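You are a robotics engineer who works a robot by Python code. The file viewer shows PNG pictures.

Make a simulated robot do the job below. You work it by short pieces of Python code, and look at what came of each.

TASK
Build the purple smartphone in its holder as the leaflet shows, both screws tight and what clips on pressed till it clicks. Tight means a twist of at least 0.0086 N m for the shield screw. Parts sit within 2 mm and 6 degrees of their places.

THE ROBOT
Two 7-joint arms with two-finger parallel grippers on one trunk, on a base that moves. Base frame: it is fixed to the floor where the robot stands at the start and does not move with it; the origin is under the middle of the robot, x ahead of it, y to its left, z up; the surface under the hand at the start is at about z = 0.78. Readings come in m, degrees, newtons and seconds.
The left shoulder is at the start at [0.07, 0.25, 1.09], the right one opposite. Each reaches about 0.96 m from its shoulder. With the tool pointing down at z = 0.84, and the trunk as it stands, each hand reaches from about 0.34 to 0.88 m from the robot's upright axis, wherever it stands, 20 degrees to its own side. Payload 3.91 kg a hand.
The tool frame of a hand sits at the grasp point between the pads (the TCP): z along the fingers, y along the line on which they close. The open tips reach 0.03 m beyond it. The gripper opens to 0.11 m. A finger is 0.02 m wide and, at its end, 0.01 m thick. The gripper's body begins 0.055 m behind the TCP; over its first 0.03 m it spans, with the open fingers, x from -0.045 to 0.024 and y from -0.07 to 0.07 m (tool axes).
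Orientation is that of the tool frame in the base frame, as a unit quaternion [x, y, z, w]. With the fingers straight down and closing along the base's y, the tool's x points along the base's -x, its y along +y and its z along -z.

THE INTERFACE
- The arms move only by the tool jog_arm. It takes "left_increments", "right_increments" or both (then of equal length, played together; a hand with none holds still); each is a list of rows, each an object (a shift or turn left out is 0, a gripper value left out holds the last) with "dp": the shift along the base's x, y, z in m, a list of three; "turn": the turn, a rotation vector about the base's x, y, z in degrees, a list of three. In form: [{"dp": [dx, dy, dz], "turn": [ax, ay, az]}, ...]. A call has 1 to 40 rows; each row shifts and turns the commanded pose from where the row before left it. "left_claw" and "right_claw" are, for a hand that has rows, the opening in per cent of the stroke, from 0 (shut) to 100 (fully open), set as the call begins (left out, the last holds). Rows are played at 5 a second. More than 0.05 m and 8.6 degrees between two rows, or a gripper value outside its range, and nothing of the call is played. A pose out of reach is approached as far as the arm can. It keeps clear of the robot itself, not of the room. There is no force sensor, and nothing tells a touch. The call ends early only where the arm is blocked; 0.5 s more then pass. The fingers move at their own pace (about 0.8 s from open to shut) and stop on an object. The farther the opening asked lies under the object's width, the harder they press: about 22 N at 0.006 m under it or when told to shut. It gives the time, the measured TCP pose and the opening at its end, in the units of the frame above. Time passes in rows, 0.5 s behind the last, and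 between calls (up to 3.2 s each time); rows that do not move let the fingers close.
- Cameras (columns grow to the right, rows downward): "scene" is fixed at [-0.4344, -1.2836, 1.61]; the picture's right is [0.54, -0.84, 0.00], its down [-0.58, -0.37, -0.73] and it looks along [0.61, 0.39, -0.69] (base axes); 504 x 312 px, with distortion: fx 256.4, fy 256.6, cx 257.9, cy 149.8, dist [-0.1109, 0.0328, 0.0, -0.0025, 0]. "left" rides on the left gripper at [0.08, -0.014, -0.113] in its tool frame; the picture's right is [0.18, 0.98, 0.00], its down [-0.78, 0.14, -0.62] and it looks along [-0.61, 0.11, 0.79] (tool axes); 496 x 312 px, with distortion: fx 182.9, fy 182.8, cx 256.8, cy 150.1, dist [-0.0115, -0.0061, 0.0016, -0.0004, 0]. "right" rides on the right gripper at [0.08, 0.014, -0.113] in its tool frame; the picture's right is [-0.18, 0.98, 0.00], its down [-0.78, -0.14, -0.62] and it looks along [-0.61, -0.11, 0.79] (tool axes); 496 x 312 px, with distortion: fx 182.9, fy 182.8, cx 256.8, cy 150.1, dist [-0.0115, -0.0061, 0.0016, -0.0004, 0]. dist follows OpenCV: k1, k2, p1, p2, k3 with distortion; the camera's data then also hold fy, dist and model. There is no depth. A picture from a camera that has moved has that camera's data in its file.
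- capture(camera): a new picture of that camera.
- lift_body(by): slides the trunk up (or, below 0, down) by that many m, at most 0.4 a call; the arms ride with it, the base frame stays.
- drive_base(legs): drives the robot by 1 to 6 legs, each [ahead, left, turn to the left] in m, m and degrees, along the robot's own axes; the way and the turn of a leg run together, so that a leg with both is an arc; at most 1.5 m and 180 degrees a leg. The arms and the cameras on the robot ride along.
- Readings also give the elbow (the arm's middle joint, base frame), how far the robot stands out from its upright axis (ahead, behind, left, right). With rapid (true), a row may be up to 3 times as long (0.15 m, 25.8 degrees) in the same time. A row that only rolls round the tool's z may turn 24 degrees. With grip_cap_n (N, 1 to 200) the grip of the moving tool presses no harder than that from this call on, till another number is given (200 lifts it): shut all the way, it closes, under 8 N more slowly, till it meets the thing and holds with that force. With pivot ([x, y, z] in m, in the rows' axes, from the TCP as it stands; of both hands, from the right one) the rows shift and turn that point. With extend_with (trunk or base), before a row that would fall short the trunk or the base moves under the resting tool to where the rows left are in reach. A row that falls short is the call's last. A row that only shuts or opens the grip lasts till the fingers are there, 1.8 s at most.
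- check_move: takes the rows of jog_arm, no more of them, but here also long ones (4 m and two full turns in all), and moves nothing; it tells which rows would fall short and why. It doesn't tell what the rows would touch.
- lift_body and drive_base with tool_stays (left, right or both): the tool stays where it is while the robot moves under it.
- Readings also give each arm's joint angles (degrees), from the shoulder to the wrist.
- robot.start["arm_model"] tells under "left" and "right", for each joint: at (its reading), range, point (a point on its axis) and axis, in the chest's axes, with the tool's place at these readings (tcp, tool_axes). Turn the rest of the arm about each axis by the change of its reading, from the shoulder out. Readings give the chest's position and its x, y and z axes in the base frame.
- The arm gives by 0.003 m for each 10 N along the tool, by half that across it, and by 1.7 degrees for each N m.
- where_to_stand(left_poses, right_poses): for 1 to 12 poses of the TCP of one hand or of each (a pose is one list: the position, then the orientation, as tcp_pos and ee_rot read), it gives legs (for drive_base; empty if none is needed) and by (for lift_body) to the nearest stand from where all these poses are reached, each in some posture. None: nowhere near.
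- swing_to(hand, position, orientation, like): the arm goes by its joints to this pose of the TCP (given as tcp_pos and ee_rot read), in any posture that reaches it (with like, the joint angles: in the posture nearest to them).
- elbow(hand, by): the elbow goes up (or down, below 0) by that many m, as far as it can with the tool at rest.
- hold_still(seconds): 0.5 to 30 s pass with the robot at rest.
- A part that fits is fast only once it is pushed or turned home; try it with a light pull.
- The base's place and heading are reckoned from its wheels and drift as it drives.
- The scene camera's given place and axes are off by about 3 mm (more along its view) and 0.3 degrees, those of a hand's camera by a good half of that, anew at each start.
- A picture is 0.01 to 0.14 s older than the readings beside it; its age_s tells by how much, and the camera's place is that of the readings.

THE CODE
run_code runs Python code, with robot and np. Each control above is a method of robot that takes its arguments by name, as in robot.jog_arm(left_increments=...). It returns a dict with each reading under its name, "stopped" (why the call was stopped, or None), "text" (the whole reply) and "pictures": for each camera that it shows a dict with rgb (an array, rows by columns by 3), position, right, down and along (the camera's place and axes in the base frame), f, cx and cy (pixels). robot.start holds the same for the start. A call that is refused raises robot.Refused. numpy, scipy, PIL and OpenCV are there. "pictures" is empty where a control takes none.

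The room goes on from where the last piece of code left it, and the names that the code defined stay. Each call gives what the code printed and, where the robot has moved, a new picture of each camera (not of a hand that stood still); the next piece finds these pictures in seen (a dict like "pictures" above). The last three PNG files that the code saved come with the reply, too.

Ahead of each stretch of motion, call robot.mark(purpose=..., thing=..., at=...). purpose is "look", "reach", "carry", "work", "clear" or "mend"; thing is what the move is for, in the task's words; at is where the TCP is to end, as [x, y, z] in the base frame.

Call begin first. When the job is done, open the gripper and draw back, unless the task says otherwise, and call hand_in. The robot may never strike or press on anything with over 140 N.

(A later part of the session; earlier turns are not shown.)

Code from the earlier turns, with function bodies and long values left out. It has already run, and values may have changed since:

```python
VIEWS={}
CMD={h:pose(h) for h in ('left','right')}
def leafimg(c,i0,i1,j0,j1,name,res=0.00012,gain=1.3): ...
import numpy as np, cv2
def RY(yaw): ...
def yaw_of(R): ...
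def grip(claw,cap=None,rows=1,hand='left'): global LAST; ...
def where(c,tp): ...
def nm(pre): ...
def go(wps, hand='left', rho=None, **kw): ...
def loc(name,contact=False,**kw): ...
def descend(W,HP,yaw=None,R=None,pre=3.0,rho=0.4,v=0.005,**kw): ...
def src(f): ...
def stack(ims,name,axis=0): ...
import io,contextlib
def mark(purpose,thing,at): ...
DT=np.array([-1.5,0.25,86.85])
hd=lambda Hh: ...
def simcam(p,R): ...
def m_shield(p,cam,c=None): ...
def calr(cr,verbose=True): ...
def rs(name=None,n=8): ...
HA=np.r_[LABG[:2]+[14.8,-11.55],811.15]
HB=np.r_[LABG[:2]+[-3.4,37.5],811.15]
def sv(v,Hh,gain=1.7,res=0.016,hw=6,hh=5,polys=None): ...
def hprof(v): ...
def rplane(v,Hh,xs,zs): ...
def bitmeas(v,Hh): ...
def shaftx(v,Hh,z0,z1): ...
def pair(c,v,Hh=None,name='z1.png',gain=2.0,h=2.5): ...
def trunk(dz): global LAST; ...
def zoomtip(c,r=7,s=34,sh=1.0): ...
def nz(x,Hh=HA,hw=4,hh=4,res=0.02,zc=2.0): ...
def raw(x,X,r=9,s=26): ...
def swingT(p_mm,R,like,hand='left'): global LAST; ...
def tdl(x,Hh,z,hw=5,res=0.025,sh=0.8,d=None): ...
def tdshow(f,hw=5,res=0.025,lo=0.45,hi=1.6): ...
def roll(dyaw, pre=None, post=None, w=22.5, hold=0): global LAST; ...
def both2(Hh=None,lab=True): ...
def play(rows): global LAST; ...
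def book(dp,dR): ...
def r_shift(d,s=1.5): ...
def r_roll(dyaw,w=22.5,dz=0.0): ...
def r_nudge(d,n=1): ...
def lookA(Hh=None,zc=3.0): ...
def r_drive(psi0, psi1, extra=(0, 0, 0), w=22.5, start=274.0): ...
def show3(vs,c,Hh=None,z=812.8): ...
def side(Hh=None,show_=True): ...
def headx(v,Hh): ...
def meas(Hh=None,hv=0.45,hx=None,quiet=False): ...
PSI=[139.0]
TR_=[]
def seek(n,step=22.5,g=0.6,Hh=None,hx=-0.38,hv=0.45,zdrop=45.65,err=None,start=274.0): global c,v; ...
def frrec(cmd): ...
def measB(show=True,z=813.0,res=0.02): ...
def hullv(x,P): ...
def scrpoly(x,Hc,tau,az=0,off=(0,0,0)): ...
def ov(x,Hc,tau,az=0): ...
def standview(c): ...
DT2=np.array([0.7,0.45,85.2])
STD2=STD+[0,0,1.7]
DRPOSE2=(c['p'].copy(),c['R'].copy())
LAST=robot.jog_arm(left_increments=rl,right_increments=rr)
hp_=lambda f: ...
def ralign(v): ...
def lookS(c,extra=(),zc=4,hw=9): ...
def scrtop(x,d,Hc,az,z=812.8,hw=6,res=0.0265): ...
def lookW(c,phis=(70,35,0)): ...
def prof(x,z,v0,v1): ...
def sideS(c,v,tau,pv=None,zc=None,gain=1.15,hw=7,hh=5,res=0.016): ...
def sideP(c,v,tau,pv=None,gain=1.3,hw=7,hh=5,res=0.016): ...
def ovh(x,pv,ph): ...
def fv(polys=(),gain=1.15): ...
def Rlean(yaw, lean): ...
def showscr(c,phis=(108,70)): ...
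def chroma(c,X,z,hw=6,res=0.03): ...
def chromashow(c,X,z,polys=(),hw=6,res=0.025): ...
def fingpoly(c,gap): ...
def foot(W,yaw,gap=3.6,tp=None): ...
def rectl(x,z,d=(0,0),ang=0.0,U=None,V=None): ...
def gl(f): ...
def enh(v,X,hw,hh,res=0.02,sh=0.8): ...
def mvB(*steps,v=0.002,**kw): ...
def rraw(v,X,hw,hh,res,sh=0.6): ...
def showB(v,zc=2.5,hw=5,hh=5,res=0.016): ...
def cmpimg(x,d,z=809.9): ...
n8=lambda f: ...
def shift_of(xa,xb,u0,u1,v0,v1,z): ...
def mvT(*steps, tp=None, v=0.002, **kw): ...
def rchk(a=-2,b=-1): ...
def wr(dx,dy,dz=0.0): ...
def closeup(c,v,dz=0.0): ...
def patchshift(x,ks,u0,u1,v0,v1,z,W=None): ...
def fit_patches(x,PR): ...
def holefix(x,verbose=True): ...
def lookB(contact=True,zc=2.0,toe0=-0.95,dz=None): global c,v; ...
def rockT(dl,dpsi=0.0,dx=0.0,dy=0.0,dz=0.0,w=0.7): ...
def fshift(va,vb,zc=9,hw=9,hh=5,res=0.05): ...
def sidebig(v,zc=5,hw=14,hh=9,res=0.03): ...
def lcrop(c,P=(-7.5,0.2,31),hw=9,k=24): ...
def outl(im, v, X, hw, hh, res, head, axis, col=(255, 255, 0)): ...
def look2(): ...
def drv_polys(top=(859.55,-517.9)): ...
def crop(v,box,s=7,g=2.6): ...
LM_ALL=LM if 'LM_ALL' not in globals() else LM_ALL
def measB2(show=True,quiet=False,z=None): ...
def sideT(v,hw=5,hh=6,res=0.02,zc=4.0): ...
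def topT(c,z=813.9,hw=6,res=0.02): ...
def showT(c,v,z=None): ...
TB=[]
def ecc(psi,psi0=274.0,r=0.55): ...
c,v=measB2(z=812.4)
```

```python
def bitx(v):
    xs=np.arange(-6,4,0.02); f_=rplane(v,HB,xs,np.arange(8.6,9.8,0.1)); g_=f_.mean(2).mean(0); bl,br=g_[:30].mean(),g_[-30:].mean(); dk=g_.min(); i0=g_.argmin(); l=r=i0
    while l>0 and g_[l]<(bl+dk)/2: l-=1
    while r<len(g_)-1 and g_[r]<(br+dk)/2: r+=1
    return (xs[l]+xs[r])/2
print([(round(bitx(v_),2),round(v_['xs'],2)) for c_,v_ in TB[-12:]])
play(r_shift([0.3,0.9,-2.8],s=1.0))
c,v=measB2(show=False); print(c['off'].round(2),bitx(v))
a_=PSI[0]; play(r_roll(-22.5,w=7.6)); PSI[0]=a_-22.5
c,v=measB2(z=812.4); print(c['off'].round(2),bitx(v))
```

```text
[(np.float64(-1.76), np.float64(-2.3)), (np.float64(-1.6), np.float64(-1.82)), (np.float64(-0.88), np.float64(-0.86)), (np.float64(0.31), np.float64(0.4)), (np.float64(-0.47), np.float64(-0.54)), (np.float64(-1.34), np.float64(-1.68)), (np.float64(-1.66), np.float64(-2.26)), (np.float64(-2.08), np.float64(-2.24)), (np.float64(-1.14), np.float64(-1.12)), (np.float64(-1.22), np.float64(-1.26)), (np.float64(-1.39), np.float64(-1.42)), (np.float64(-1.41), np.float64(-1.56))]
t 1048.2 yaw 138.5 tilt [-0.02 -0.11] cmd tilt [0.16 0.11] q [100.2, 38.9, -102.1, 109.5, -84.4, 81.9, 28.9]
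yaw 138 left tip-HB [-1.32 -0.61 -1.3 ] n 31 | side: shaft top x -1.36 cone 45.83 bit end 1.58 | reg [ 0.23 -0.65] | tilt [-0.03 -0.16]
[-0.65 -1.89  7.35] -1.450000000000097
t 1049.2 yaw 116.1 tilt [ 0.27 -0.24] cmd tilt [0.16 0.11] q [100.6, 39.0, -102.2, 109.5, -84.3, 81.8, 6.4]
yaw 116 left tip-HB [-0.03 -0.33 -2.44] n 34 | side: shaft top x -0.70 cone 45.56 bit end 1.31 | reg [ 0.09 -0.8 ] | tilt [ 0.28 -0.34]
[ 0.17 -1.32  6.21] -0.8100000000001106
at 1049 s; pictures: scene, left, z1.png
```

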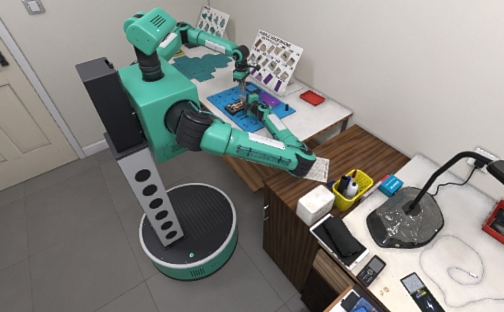

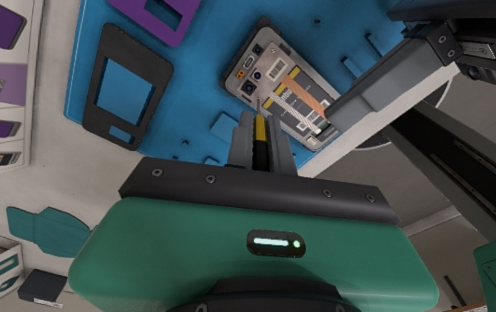

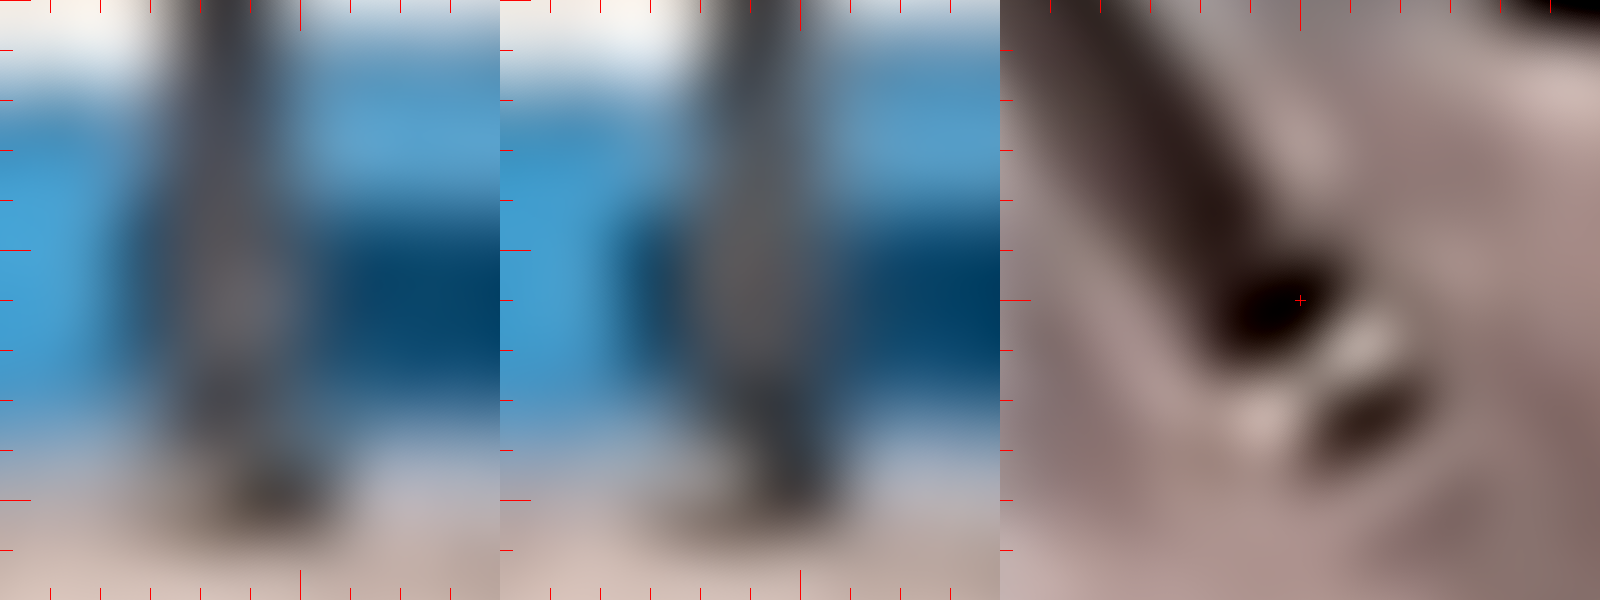

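```python
def tight(n,step=22.5,lag=7.0,g=0.6,hx=-1.0,hv=-0.4):
    global c,v
    for i in range(n):
        err=np.array([bitx(v)-hx,c['e'][1]-hv]); a=PSI[0]; b=a-step
        if b<-56: break
        dz=np.clip(c['off'][2]-lag,-0.8,0.3)
        d=-(ecc(b)-ecc(a))-g*np.r_[np.clip(err,-1.5,1.5),0]+[0,-0.3*dz,dz]
        with contextlib.redirect_stdout(io.StringIO()): play(r_shift(d,s=2)+r_roll(-step,w=7.6))
        if LAST['stopped']: print(LAST['stopped']); break
        PSI[0]=b; c,v=measB2(show=False); e2=np.array([bitx(v)-hx,c['e'][1]-hv]); print('     err',e2.round(2),'lag %.1f'%c['off'][2])
        if v['zc']<45.1 or np.hypot(*e2)>1.2: print('stop'); break
    showT(c,v,812.4)
tight(3)
```

```text
yaw 94 left tip-HB [ 0.31 -0.15 -2.5 ] n 33 | side: shaft top x -0.86 cone 45.45 bit end 1.20 | reg [ 0.02 -0.49] | tilt [ 0.69 -0.04]
     err [0.4  0.25] lag 6.9
yaw 71 left tip-HB [ 0.06 -0.53 -2.81] n 35 | side: shaft top x -1.74 cone 45.70 bit end 1.45 | reg [ 0.2  -0.76] | tilt [ 0.77 -0.05]
     err [-0.26 -0.13] lag 6.7
yaw 49 left tip-HB [ 0.31 -0.58 -2.73] n 32 | side: shaft top x -1.74 cone 46.01 bit end 1.76 | reg [ 0.12 -0.63] | tilt [ 0.86 -0.65]
     err [-0.08 -0.18] lag 7.1
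at 1053 s; pictures: scene, left, z1.png
```

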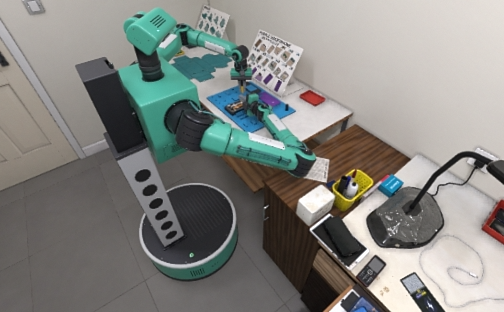

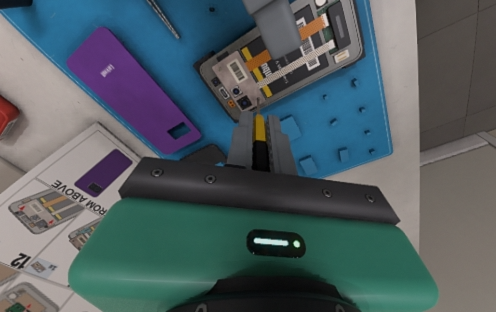

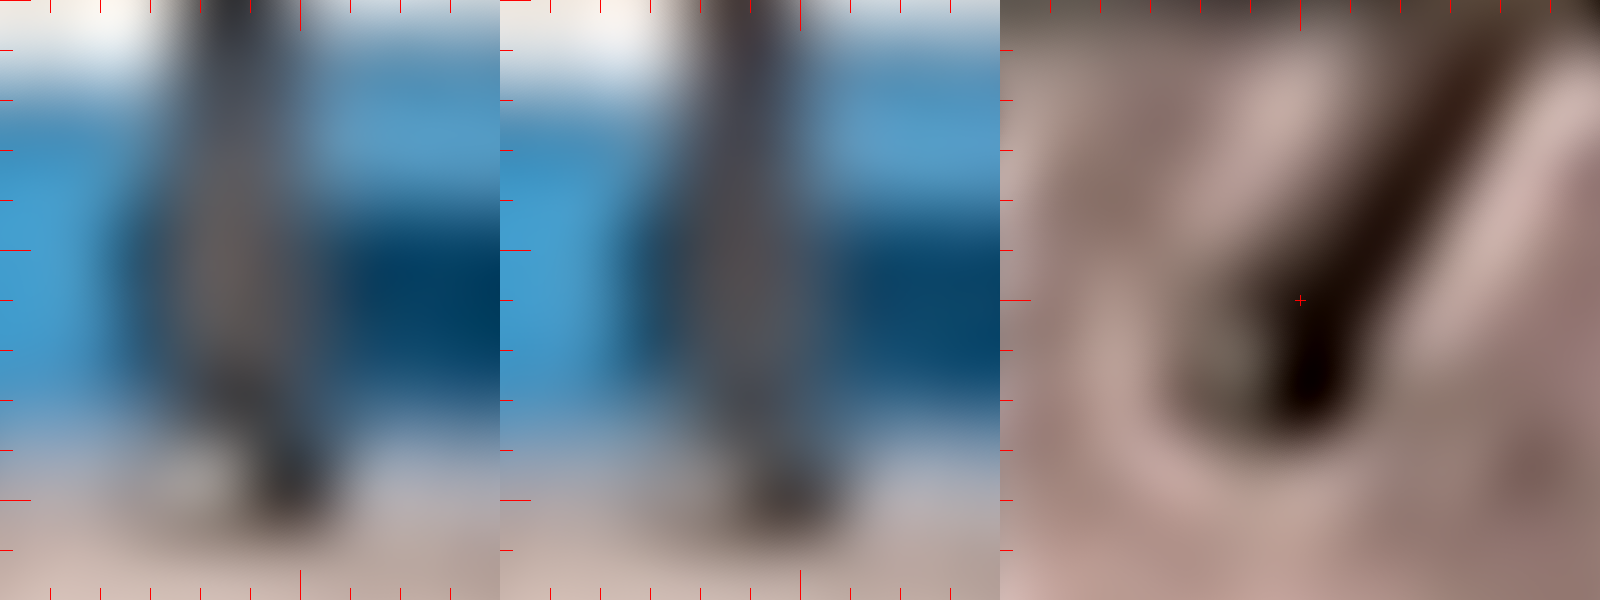

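```python
tight(4)
```

```text
yaw 26 left tip-HB [ 0.63 -0.62 -2.83] n 22 | side: shaft top x -1.82 cone 45.60 bit end 1.35 | reg [ 0.05 -0.71] | tilt [ 0.79 -0.49]
     err [-0.22 -0.22] lag 6.9
yaw 4 left tip-HB [ 0.72 -0.94 -3.21] n 18 | side: shaft top x -2.00 cone 45.67 bit end 1.42 | reg [ 0.05 -0.68] | tilt [ 0.69 -0.29]
     err [-0.37 -0.54] lag 6.6
yaw 341 left tip-HB [ 0.36 -0.54 -2.65] n 17 | side: shaft top x -1.94 cone 45.45 bit end 1.20 | reg [ 0.04 -0.41] | tilt [ 0.53 -0.89]
     err [-0.38 -0.14] lag 7.5
yaw 319 left tip-HB [-0.21 -0.48 -2.56] n 26 | side: shaft top x -2.22 cone 46.02 bit end 1.77 | reg [ 0.12 -0.61] | tilt [ 0.63 -0.43]
     err [-0.75 -0.08] lag 7.3
at 1057 s; pictures: scene, left, z1.png
```

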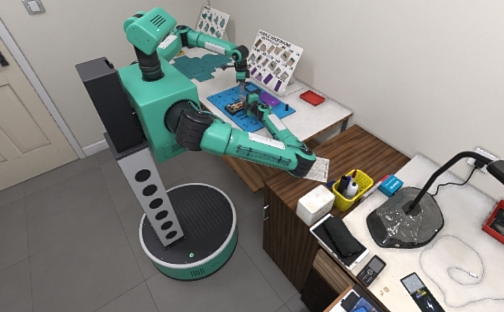

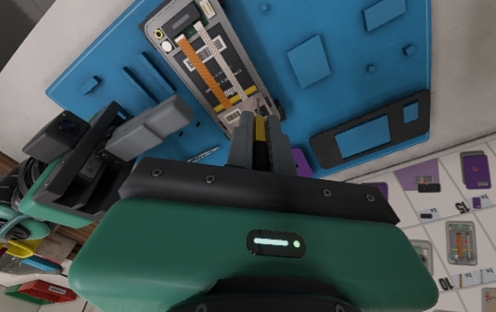

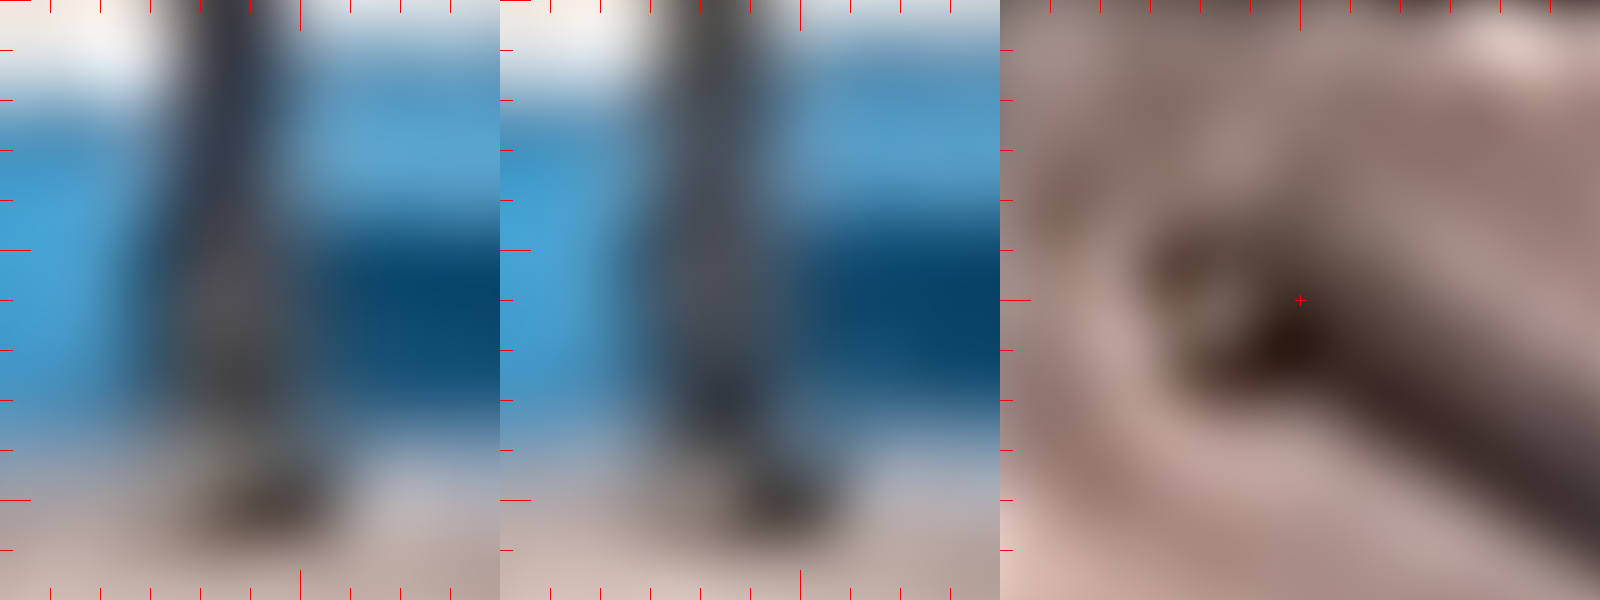

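```python
keys=list(VIEWS.keys()); i0=keys.index('dr6'); i1=keys.index('st_452'); out=[]; lastc=None
for k in keys[i0:i1]:
    V_=VIEWS[k]
    if k.startswith('Rs'):
        try: x1,zc=bitmeas(V_,HA)
        except Exception: zc=np.nan
        if lastc is not None and 'R' in lastc:
            e_=where(lastc,DT); near='A' if abs(e_[1]-HA[1])<10 else ('B' if abs(e_[1]-HB[1])<10 else '-')
            out.append('%s %s y%3.0f z%5.2f c%5.2f L%.1f'%(k[3:],near,yaw_of(lastc['R'])%360,e_[2]-811.15,zc,lastc.get('off',[0,0,0])[2]))
    else: lastc=V_
for i in range(0,len(out),3): print(' | '.join(out[i:i+3]))
```

```text
273 A y184 z 4.68 c49.88 L0.3 | 274 A y184 z 4.68 c49.88 L0.3 | 276 A y184 z 3.52 c48.58 L0.4
278 A y184 z 2.42 c47.59 L1.5 | 280 A y184 z 2.41 c47.59 L1.5 | 282 A y149 z 2.70 c47.56 L1.8
284 A y 94 z 1.91 c47.54 L1.0 | 286 A y  4 z 1.23 c47.31 L0.3 | 288 A y  4 z 1.77 c48.39 L-1.4
290 A y184 z 4.79 c50.06 L-0.2 | 292 A y274 z 4.51 c50.38 L-0.5 | 294 A y235 z 2.36 c48.50 L-1.6
296 A y235 z 2.38 c48.51 L-1.6 | 298 A y235 z 1.47 c47.26 L-0.3 | 300 A y235 z 1.47 c47.21 L0.5
302 A y235 z 1.34 c47.11 L0.3 | 304 A y235 z 1.31 c47.05 L0.3 | 306 A y146 z 2.05 c47.10 L1.1
308 A y100 z 1.57 c47.08 L0.6 | 310 A y100 z 2.16 c48.11 L-2.3 | 312 A y261 z 3.51 c49.60 L-1.8
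314 A y261 z 4.07 c50.35 L-1.2 | 316 A y261 z 1.99 c48.09 L-1.9 | 318 A y261 z 1.15 c47.15 L-1.1
320 A y261 z 1.15 c47.12 L0.6 | 322 A y184 z 1.88 c47.00 L1.4 | 324 A y 94 z 1.11 c47.05 L0.6
326 A y  4 z 0.73 c46.78 L0.5 | 328 A y309 z 1.02 c46.96 L0.8 | 330 A y274 z 1.96 c47.77 L-1.8
332 A y274 z 0.96 c46.74 L0.8 | 334 A y184 z 1.59 c46.70 L1.4 | 336 A y 94 z 0.47 c46.68 L0.4
338 A y  4 z 0.43 c46.37 L0.4 | 340 A y309 z 0.60 c46.46 L0.6 | 342 A y274 z 0.96 c47.07 L-2.4
344 A y184 z 1.37 c46.30 L1.9 | 346 A y 94 z 0.04 c46.30 L0.6 | 348 A y  4 z-0.04 c46.16 L0.7
350 A y309 z 0.07 c46.14 L0.9 | 352 A y273 z 0.58 c46.64 L-2.5 | 354 A y273 z 0.20 c46.05 L0.9
356 A y184 z 0.99 c45.97 L1.8 | 358 A y 94 z-0.20 c46.17 L0.7 | 360 A y  4 z-0.30 c46.23 L0.7
362 A y274 z 1.46 c47.33 L-2.0 | 364 A y274 z 0.11 c46.03 L-1.4 | 366 A y274 z 0.03 c45.84 L3.5
368 A y229 z-0.08 c45.76 L3.5 | 370 A y184 z 0.63 c45.79 L5.2 | 372 A y139 z 0.96 c45.89 L5.6
374 A y139 z 0.94 c45.89 L5.6 | 376 A y139 z 0.93 c45.90 L5.6 | 378 A y117 z 0.38 c45.82 L5.0
380 A y 94 z-0.10 c45.90 L4.6 | 382 A y 72 z-0.12 c45.75 L4.5 | 384 A y 49 z-0.02 c45.88 L4.6
386 A y 49 z-0.02 c45.89 L4.6 | 388 A y 27 z-0.20 c45.97 L4.4 | 390 A y  4 z-0.69 c45.88 L4.0
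392 A y342 z 0.85 c45.84 L5.5 | 394 A y319 z-0.25 c45.82 L4.4 | 396 A y319 z-0.25 c45.81 L4.4
398 A y319 z-0.17 c45.64 L4.5 | 400 A y319 z-0.24 c45.75 L4.4 | 402 A y319 z-0.20 c45.54 L4.5
404 A y319 z-0.27 c45.77 L4.4 | 406 A y319 z-0.43 c45.92 L4.2 | 408 A y319 z-0.39 c45.78 L4.3
410 A y319 z 5.18 c51.32 L-1.4 | 414 A y192 z 1.69 c47.34 L-0.9 | 416 A y192 z 0.45 c45.70 L-0.5
418 A y192 z 0.38 c45.74 L-0.3 | 420 A y192 z 0.39 c45.87 L0.5 | 422 A y192 z 0.37 c45.69 L3.0
424 A y183 z 0.49 c45.85 L3.2 | 426 A y174 z 0.57 c45.90 L3.2 | 428 A y165 z 0.76 c45.98 L3.4
430 A y165 z 0.60 c45.89 L8.7 | 432 A y147 z 0.50 c45.83 L8.6 | 434 A y129 z 0.85 c45.71 L8.9
436 A y111 z-0.45 c45.86 L7.6 | 438 A y 93 z-1.23 c45.81 L6.8 | 439 A y 93 z-1.23 c45.81 L6.8
441 B y184 z 3.83 c  nan L-1.1 | 443 B y184 z-1.17 c  nan L-1.4 | 445 B y184 z-2.13 c  nan L-1.6
447 B y184 z-0.96 c  nan L-1.8 | 448 B y184 z-0.96 c  nan L-1.8 | 451 B y184 z-0.97 c  nan L-2.2
at 1057 s; pictures: none, as the robot has not moved
```

```python
mark('clear','shield screw',CMD['left'][0]+np.array([0,0,0.025]))
play(r_shift([0,-2.3,8.5],s=2.2))
p0,R0=CMD['left']; 
mark('carry','screwdriver',DRPOSE2[0])
wps=[(np.array([p0[0]+0.004,p0[1],0.918]),RY(-33),0.06),(np.array([0.770,-0.340,0.926]),RY(20)),(np.array([0.820,-0.425,0.926]),RY(80)),(np.array([0.8585,-0.515,0.919]),RY(118.3))]
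go(wps,rho=0)
LM=LM_ALL
c=loc(nm('st'))
box=(238,85,284,150)
stack([crop(VIEWS['st_453'],box,s=12),crop(c,box,s=12)],'z2.png',axis=1)
e=standview(c)
for k in keys[i1:i1+14]: print(k,(VIEWS[k]['p']*1e3).round(2),(where(VIEWS[k],DT2)-STD2).round(2),np.degrees(VIEWS[k]['R'][:2,2]).round(2))
```

```text
t 1058.5 yaw -41.2 tilt [ 0.22 -0.04] cmd tilt [0.16 0.11] q [97.7, 39.4, -98.8, 110.0, -86.2, 84.1, -150.2]
t=1063.8 p [ 0.8585 -0.5169  0.918 ] err mm [ 0.  -1.9 -1. ] deg [-0.61 -0.62 -0.36] gap 0.0115 q [99.3, 2.1, -102.7, 60.6, -76.1, 83.1, -4.4]
pose [ 858.46 -517.09  917.64] sd [0.28 0.31 0.59] n 5 rms px 0.22 d_read [ 0.22  0.36 -0.13  0.01  0.   -0.07] bad []
  act-cmd [-0.04 -2.09 -1.36] deg [-0.61 -0.56 -0.44] yaw 117.86 tool z [ 0.0097 -0.0106 -0.9999] TIP [ 858.75 -517.41  887.64]
  off-mean [-0.04 -2.09 -1.36]
tip-stand [-0.33 -0.92  9.26] tilt [ 0.56 -0.61]
st_452 [ 859.13 -519.91  914.12] [ 0.01 -2.97  5.72] [ 0.34 -0.09]
st_453 [ 860.11 -516.18  908.87] [0.34 1.35 0.47] [-0.1   0.31]
st_454 [ 858.65 -516.6   908.39] [-1.09  0.82 -0.01] [-0.08  0.24]
st_455 [ 858.47 -516.2   908.42] [-0.96  1.02  0.01] [0.13 0.1 ]
st_456 [ 858.22 -517.38  909.37] [-1.56  0.12  0.97] [-0.12  0.28]
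st_457 [ 860.54 -518.38  910.55] [ 0.78 -0.91  2.15] [-0.1   0.27]
st_458 [ 860.93 -518.47  908.83] [ 1.18 -1.08  0.42] [-0.09  0.22]
st_459 [ 860.41 -518.25  908.84] [ 1.15 -1.08  0.44] [0.24 0.07]
st_460 [ 860.53 -517.63  908.49] [ 0.69 -0.18  0.09] [-0.14  0.26]
st_461 [ 859.89 -517.48  904.59] [ 0.23  0.08 -3.81] [-0.02  0.33]
st_462 [ 858.74 -517.38  900.1 ] [-0.84 -0.02 -8.3 ] [0.03 0.2 ]
st_463 [ 860.33 -518.04  874.62] [  0.55  -0.53 -33.78] [-0.11  0.29]
st_464 [ 861.17 -517.71  875.48] [  1.69  -0.72 -32.92] [ 0.09 -0.05]
drback [ 861.17 -517.71  875.48] [  1.69  -0.72 -32.92] [ 0.09 -0.05]
at 1064 s; pictures: scene, left, z2.png, z1.png
```

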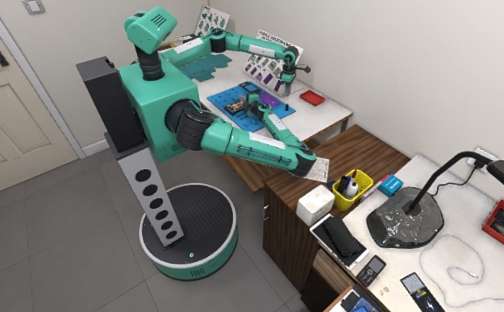

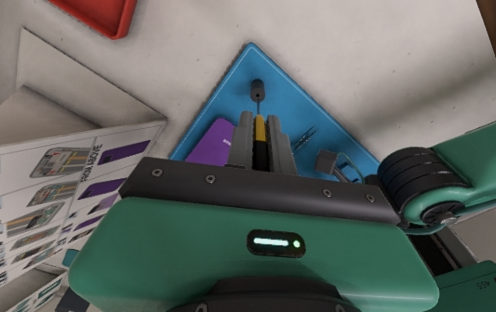

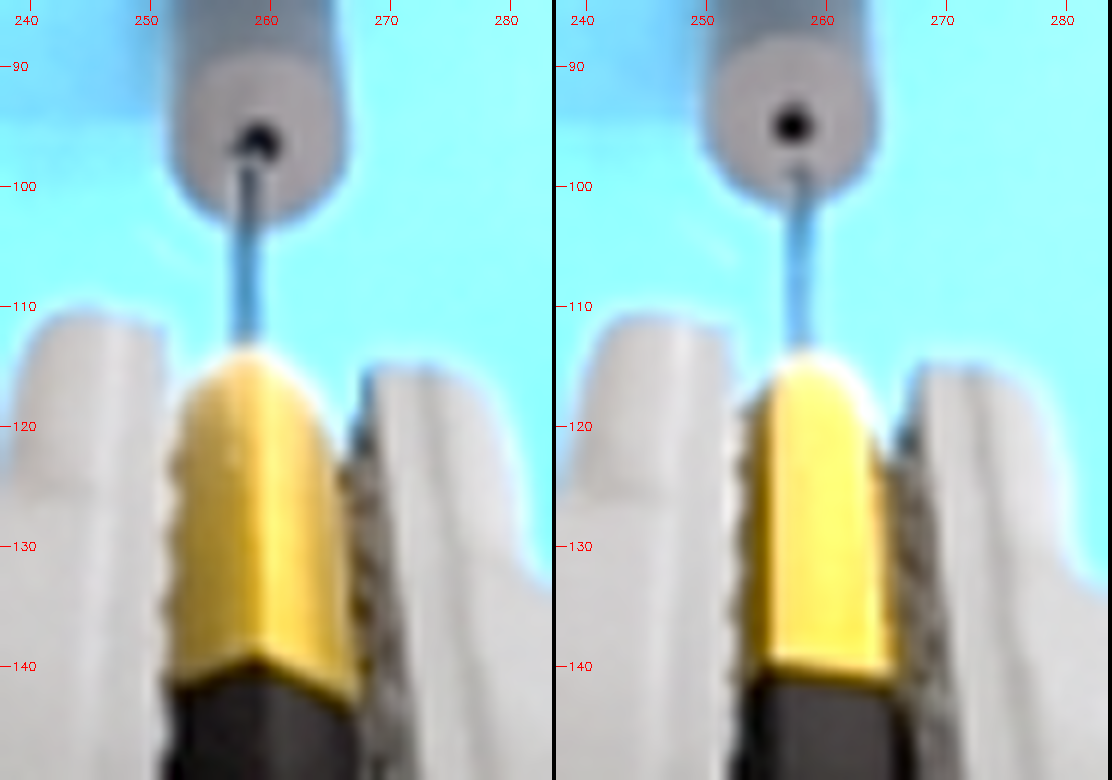

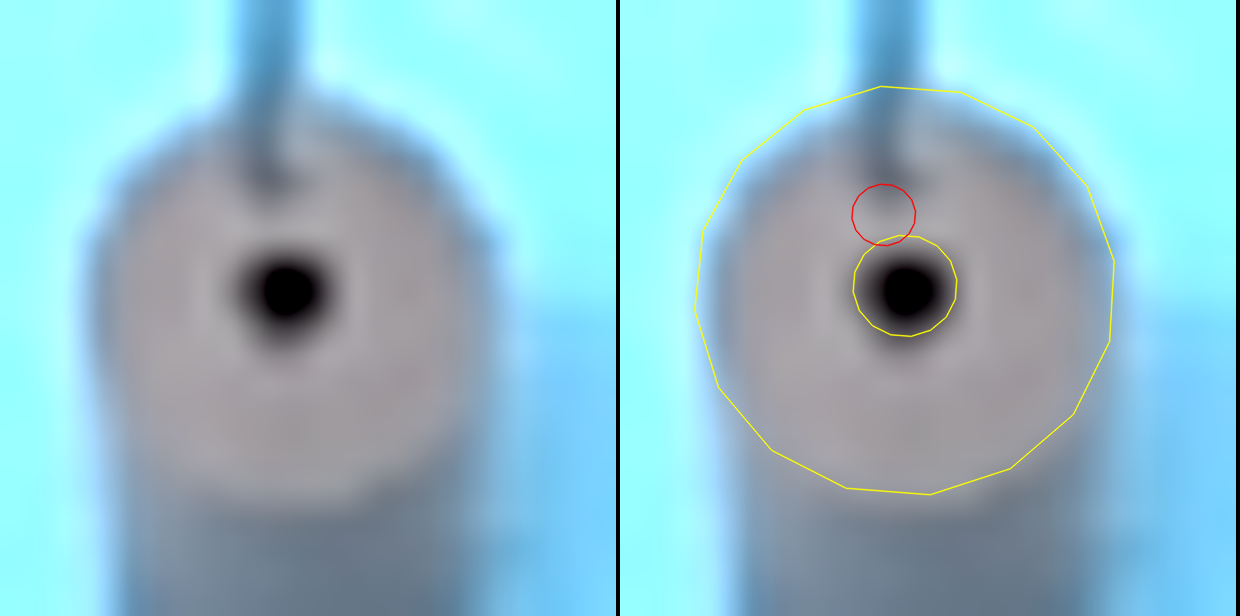

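```python
print([round(c_['gap']*1e3,1) for c_,v_ in TB]); print([round(VIEWS[k]['gap']*1e3,1) for k in keys[i0+1:i1+3] if k.startswith(('sd','st'))][::4])
DT3=DT2+[-0.3,-0.1,0]
c=descend(STD2+[0.2,0,2.0],DT3,yaw=118.3,rho=0.3)
e=standview(c)
```

```text
[13.1, 13.1, 13.1, 13.1, 13.1, 13.1, 13.1, 13.1, 13.1, 13.1, 13.1, 13.1, 13.1, 13.1, 13.1, 13.1, 13.1, 13.1, 13.1, 13.1, 13.1, 13.1, 13.1, 13.1, 13.1, 13.1, 13.1, 13.0, 13.0, 12.9, 11.9, 11.6, 11.6, 11.5, 11.5, 11.5, 11.5, 11.5, 11.5, 11.5, 11.5]
[13.2, 13.2, 13.2, 13.2, 13.2, 13.2, 13.2, 13.2, 13.2, 13.2, 13.2, 13.2, 13.2, 13.2, 13.2, 13.2, 13.2, 13.2, 13.2, 13.3, 13.2, 13.2, 13.2, 13.1, 13.1]
pose [ 860.02 -517.41  910.18] sd [0.28 0.31 0.62] n 5 rms px 0.33 d_read [ 0.12 -0.12  0.   -0.    0.01 -0.1 ] bad []
  act-cmd [ 0.57 -0.48 -0.22] deg [0.09 0.37 0.27] yaw 118.35 tool z [-0.0017 -0.0037 -1.    ] TIP [ 859.97 -517.52  880.18]
  off-mean [ 0.57 -0.93 -0.62]
   -> point [ 859.76 -518.24  824.98] err [ 0.01 -0.34 -0.22] in tool [0.31 0.15 0.22] gap 0.0115
tip-stand [ 0.27 -0.65  1.78] tilt [-0.09 -0.21]
at 1065 s; pictures: scene, left, z1.png
```

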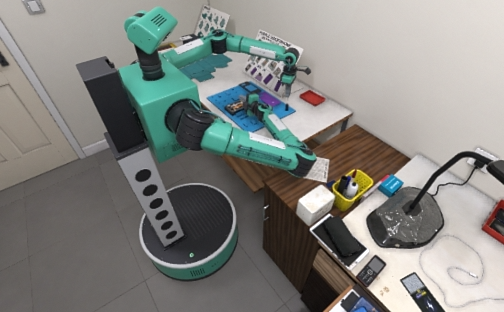

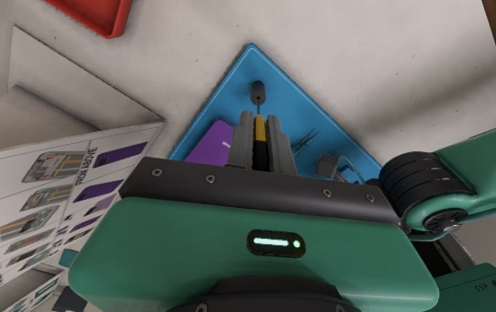

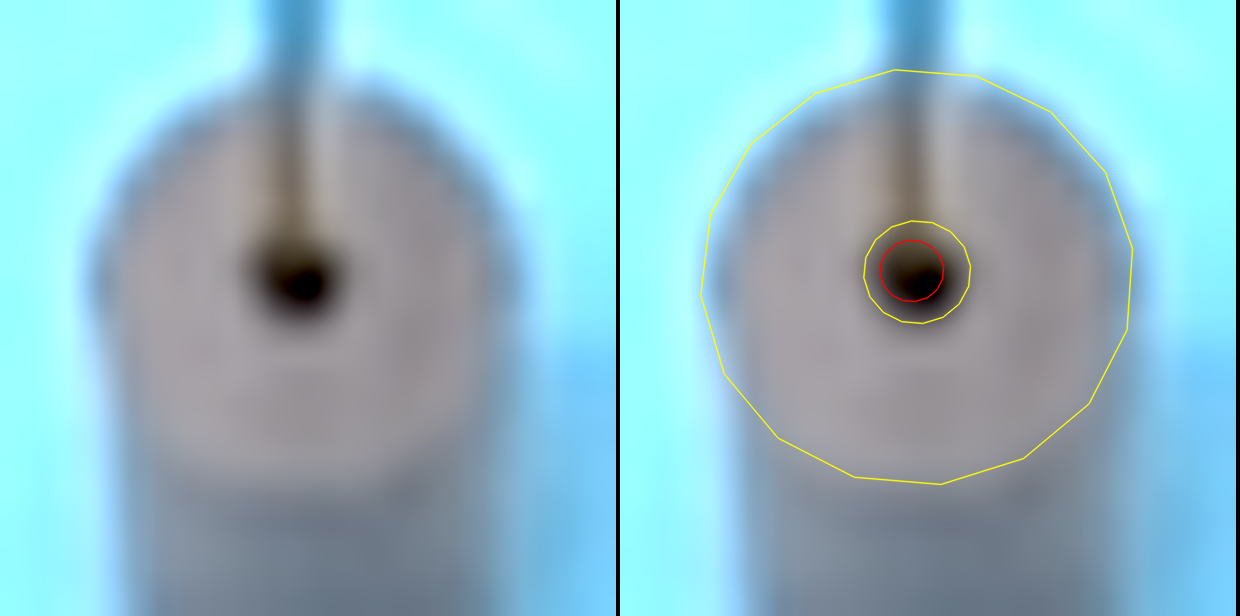

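```python
p0,R0=CMD['left']
go([(p0+np.array([0,0.0002,-0.004]),None,0.006),(p0+np.array([0,0.0002,-0.0085]),None,0.008)],quiet=True)
c=loc(nm('st'),contact=True); e=standview(c)
```

```text
pose [ 860.55 -516.64  902.14] sd [0.28 0.3  0.59] n 5 rms px 0.35 d_read [ 0.17 -0.31  0.07 -0.    0.02 -0.11] bad [('Ftw', [-0.8, 0.6])]
  act-cmd [0.52 0.57 0.46] deg [-0.22  0.04 -0.01] yaw 118.33 tool z [-0.0023 -0.0076 -1.    ] TIP [ 860.48 -516.87  872.14]
  off-mean [ 1.1  -0.36 -0.16]
tip-stand [ 0.73 -0.22 -6.26] tilt [-0.13 -0.43]
at 1066 s; pictures: scene, left, z1.png
```

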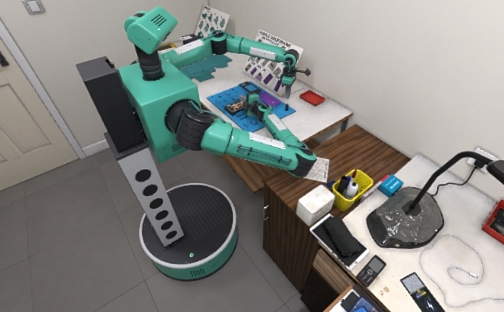

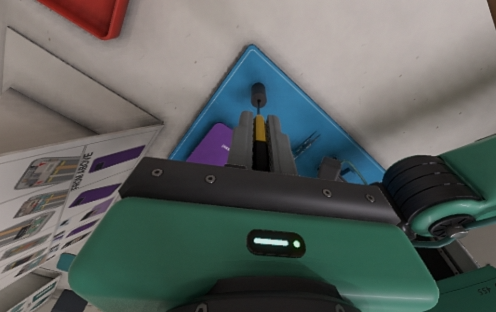

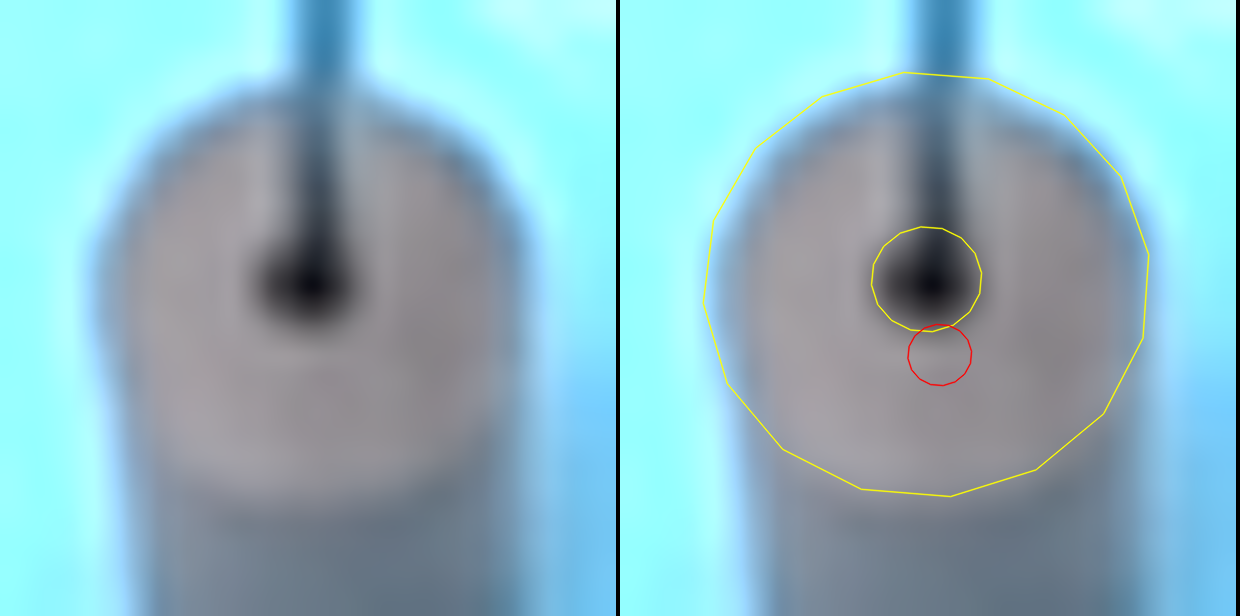

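```python
p0,R0=CMD['left']
go([(np.array([0.8602,-0.5173,0.885]),None,0.03),(np.array([0.8602,-0.5175,0.8745]),None,0.012)],quiet=True)
c=loc(nm('st'),contact=True)
if c['p'][2]<0.8765:
    mark('clear','screwdriver',np.array([0.842,-0.4845,0.884]))
    grip(27,200,rows=2)
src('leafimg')
```

```text
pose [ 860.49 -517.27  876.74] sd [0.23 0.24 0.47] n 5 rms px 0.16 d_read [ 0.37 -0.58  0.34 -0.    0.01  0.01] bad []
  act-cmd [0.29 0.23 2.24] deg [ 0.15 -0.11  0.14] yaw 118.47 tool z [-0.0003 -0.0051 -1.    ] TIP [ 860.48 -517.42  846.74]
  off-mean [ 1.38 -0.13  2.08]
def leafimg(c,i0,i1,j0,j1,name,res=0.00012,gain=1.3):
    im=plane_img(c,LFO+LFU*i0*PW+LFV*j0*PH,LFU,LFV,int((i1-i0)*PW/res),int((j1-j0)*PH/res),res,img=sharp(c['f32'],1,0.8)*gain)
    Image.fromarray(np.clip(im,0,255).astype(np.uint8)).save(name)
at 1067 s; pictures: scene, left
```

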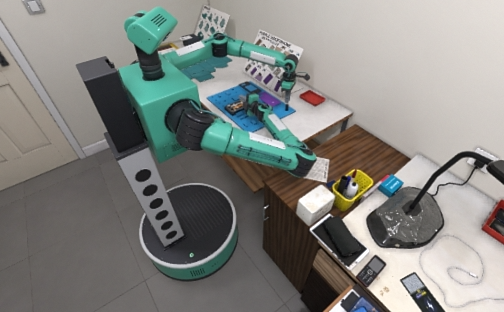

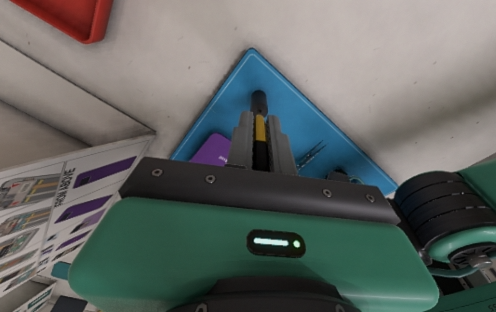

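```python
p0,R0=CMD['left']
go([(p0+np.array([0,0,-0.0024]),None,0.006)],quiet=True)
c=loc(nm('st'),contact=True)
mark('clear','screwdriver',np.array([0.842,-0.4845,0.884]))
grip(27,200,rows=2)
c=loc(nm('st'))
box=(238,80,304,180)
stack([crop(VIEWS['drback'],box),crop(c,box)],'z1.png',axis=1)
leafimg(VIEWS['leaf1'],0,5,0,4,'z2.png',res=0.00025)
```

```text
pose [ 860.27 -518.16  873.28] sd [0.25 0.29 0.7 ] n 3 rms px 0.15 d_read [-0.13 -0.48  0.62  0.    0.   -0.02] bad []
  act-cmd [-0.21 -0.89 -1.06] deg [ 0.14 -0.03 -0.02] yaw 118.45 tool z [ 0.0002 -0.0025 -1.    ] TIP [ 860.28 -518.24  843.28]
  off-mean [ 1.17 -1.02  1.02]
t=1068.2 gap 0.0296 None
pose [ 859.98 -518.1   872.34] sd [0.24 0.24 0.59] n 5 rms px 0.16 d_read [-0.28 -0.48 -0.23  0.   -0.01 -0.01] bad []
  act-cmd [-0.29  0.07 -0.94] deg [0.04 0.07 0.01] yaw 118.46 tool z [-0.001  -0.0019 -1.    ] TIP [ 859.95 -518.15  842.34]
  off-mean [ 0.88 -0.96  0.08]
at 1068 s; pictures: scene, left, z1.png, z2.png
```

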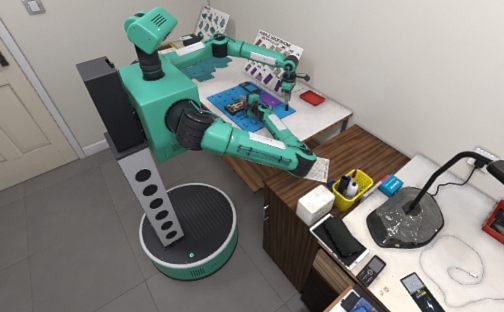

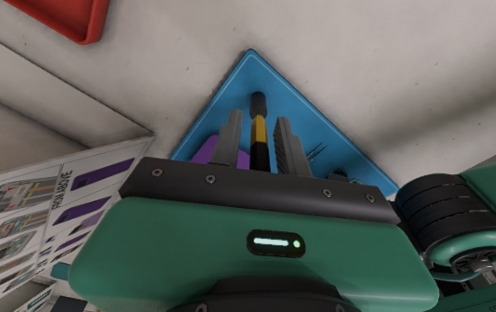

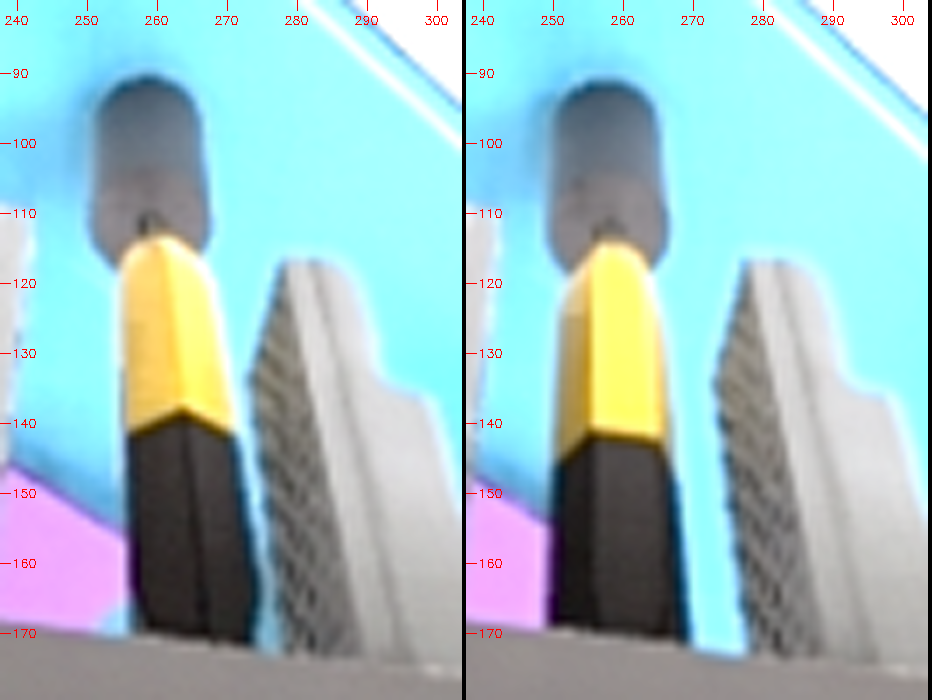

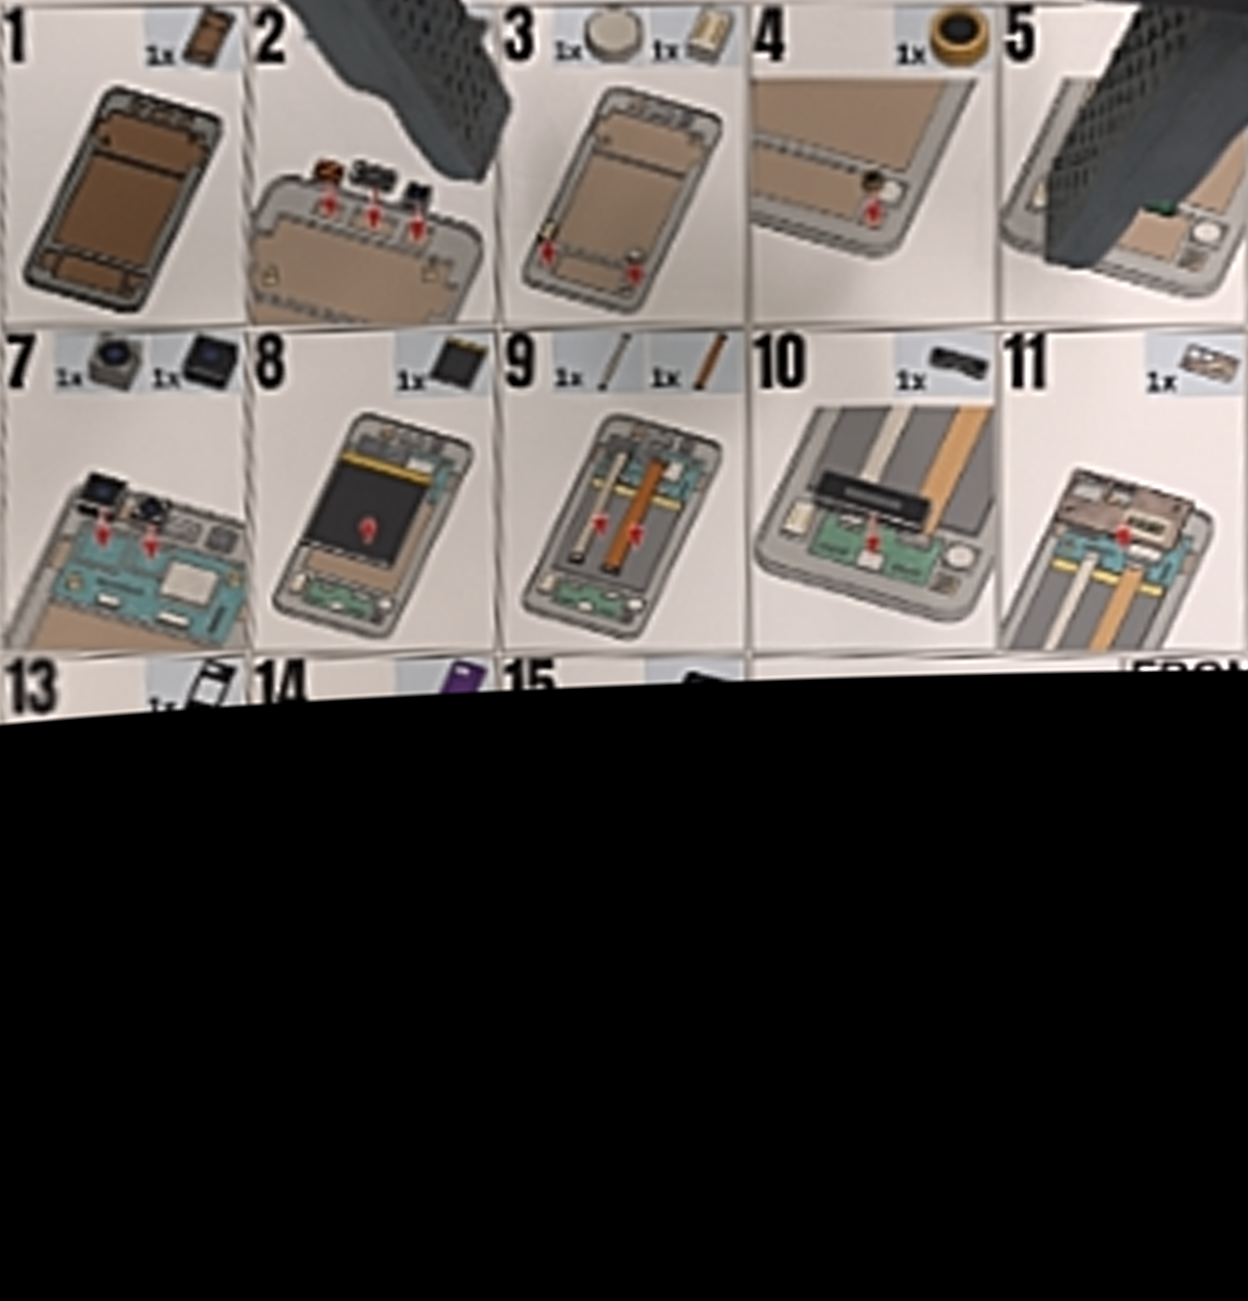

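```python
print([k for k in VIEWS if k.startswith('leaf')])
leafimg(VIEWS['leaf1'],0,5,1,2,'z1.png',res=0.00016)
leafimg(VIEWS['leaf3'],0,6,2,3.05,'z2.png',res=0.00019)
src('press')
```

```text
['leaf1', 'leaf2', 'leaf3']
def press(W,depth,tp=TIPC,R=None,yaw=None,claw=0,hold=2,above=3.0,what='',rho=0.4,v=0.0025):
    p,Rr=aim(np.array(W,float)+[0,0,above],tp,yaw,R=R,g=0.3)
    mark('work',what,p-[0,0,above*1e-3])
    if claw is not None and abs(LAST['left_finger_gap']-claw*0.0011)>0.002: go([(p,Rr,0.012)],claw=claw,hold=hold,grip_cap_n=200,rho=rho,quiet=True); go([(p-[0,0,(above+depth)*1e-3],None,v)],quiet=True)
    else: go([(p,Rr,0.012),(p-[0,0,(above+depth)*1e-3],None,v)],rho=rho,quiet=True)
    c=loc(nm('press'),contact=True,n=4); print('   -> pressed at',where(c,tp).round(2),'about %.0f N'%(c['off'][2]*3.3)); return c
at 1068 s; pictures: z1.png, z2.png
```

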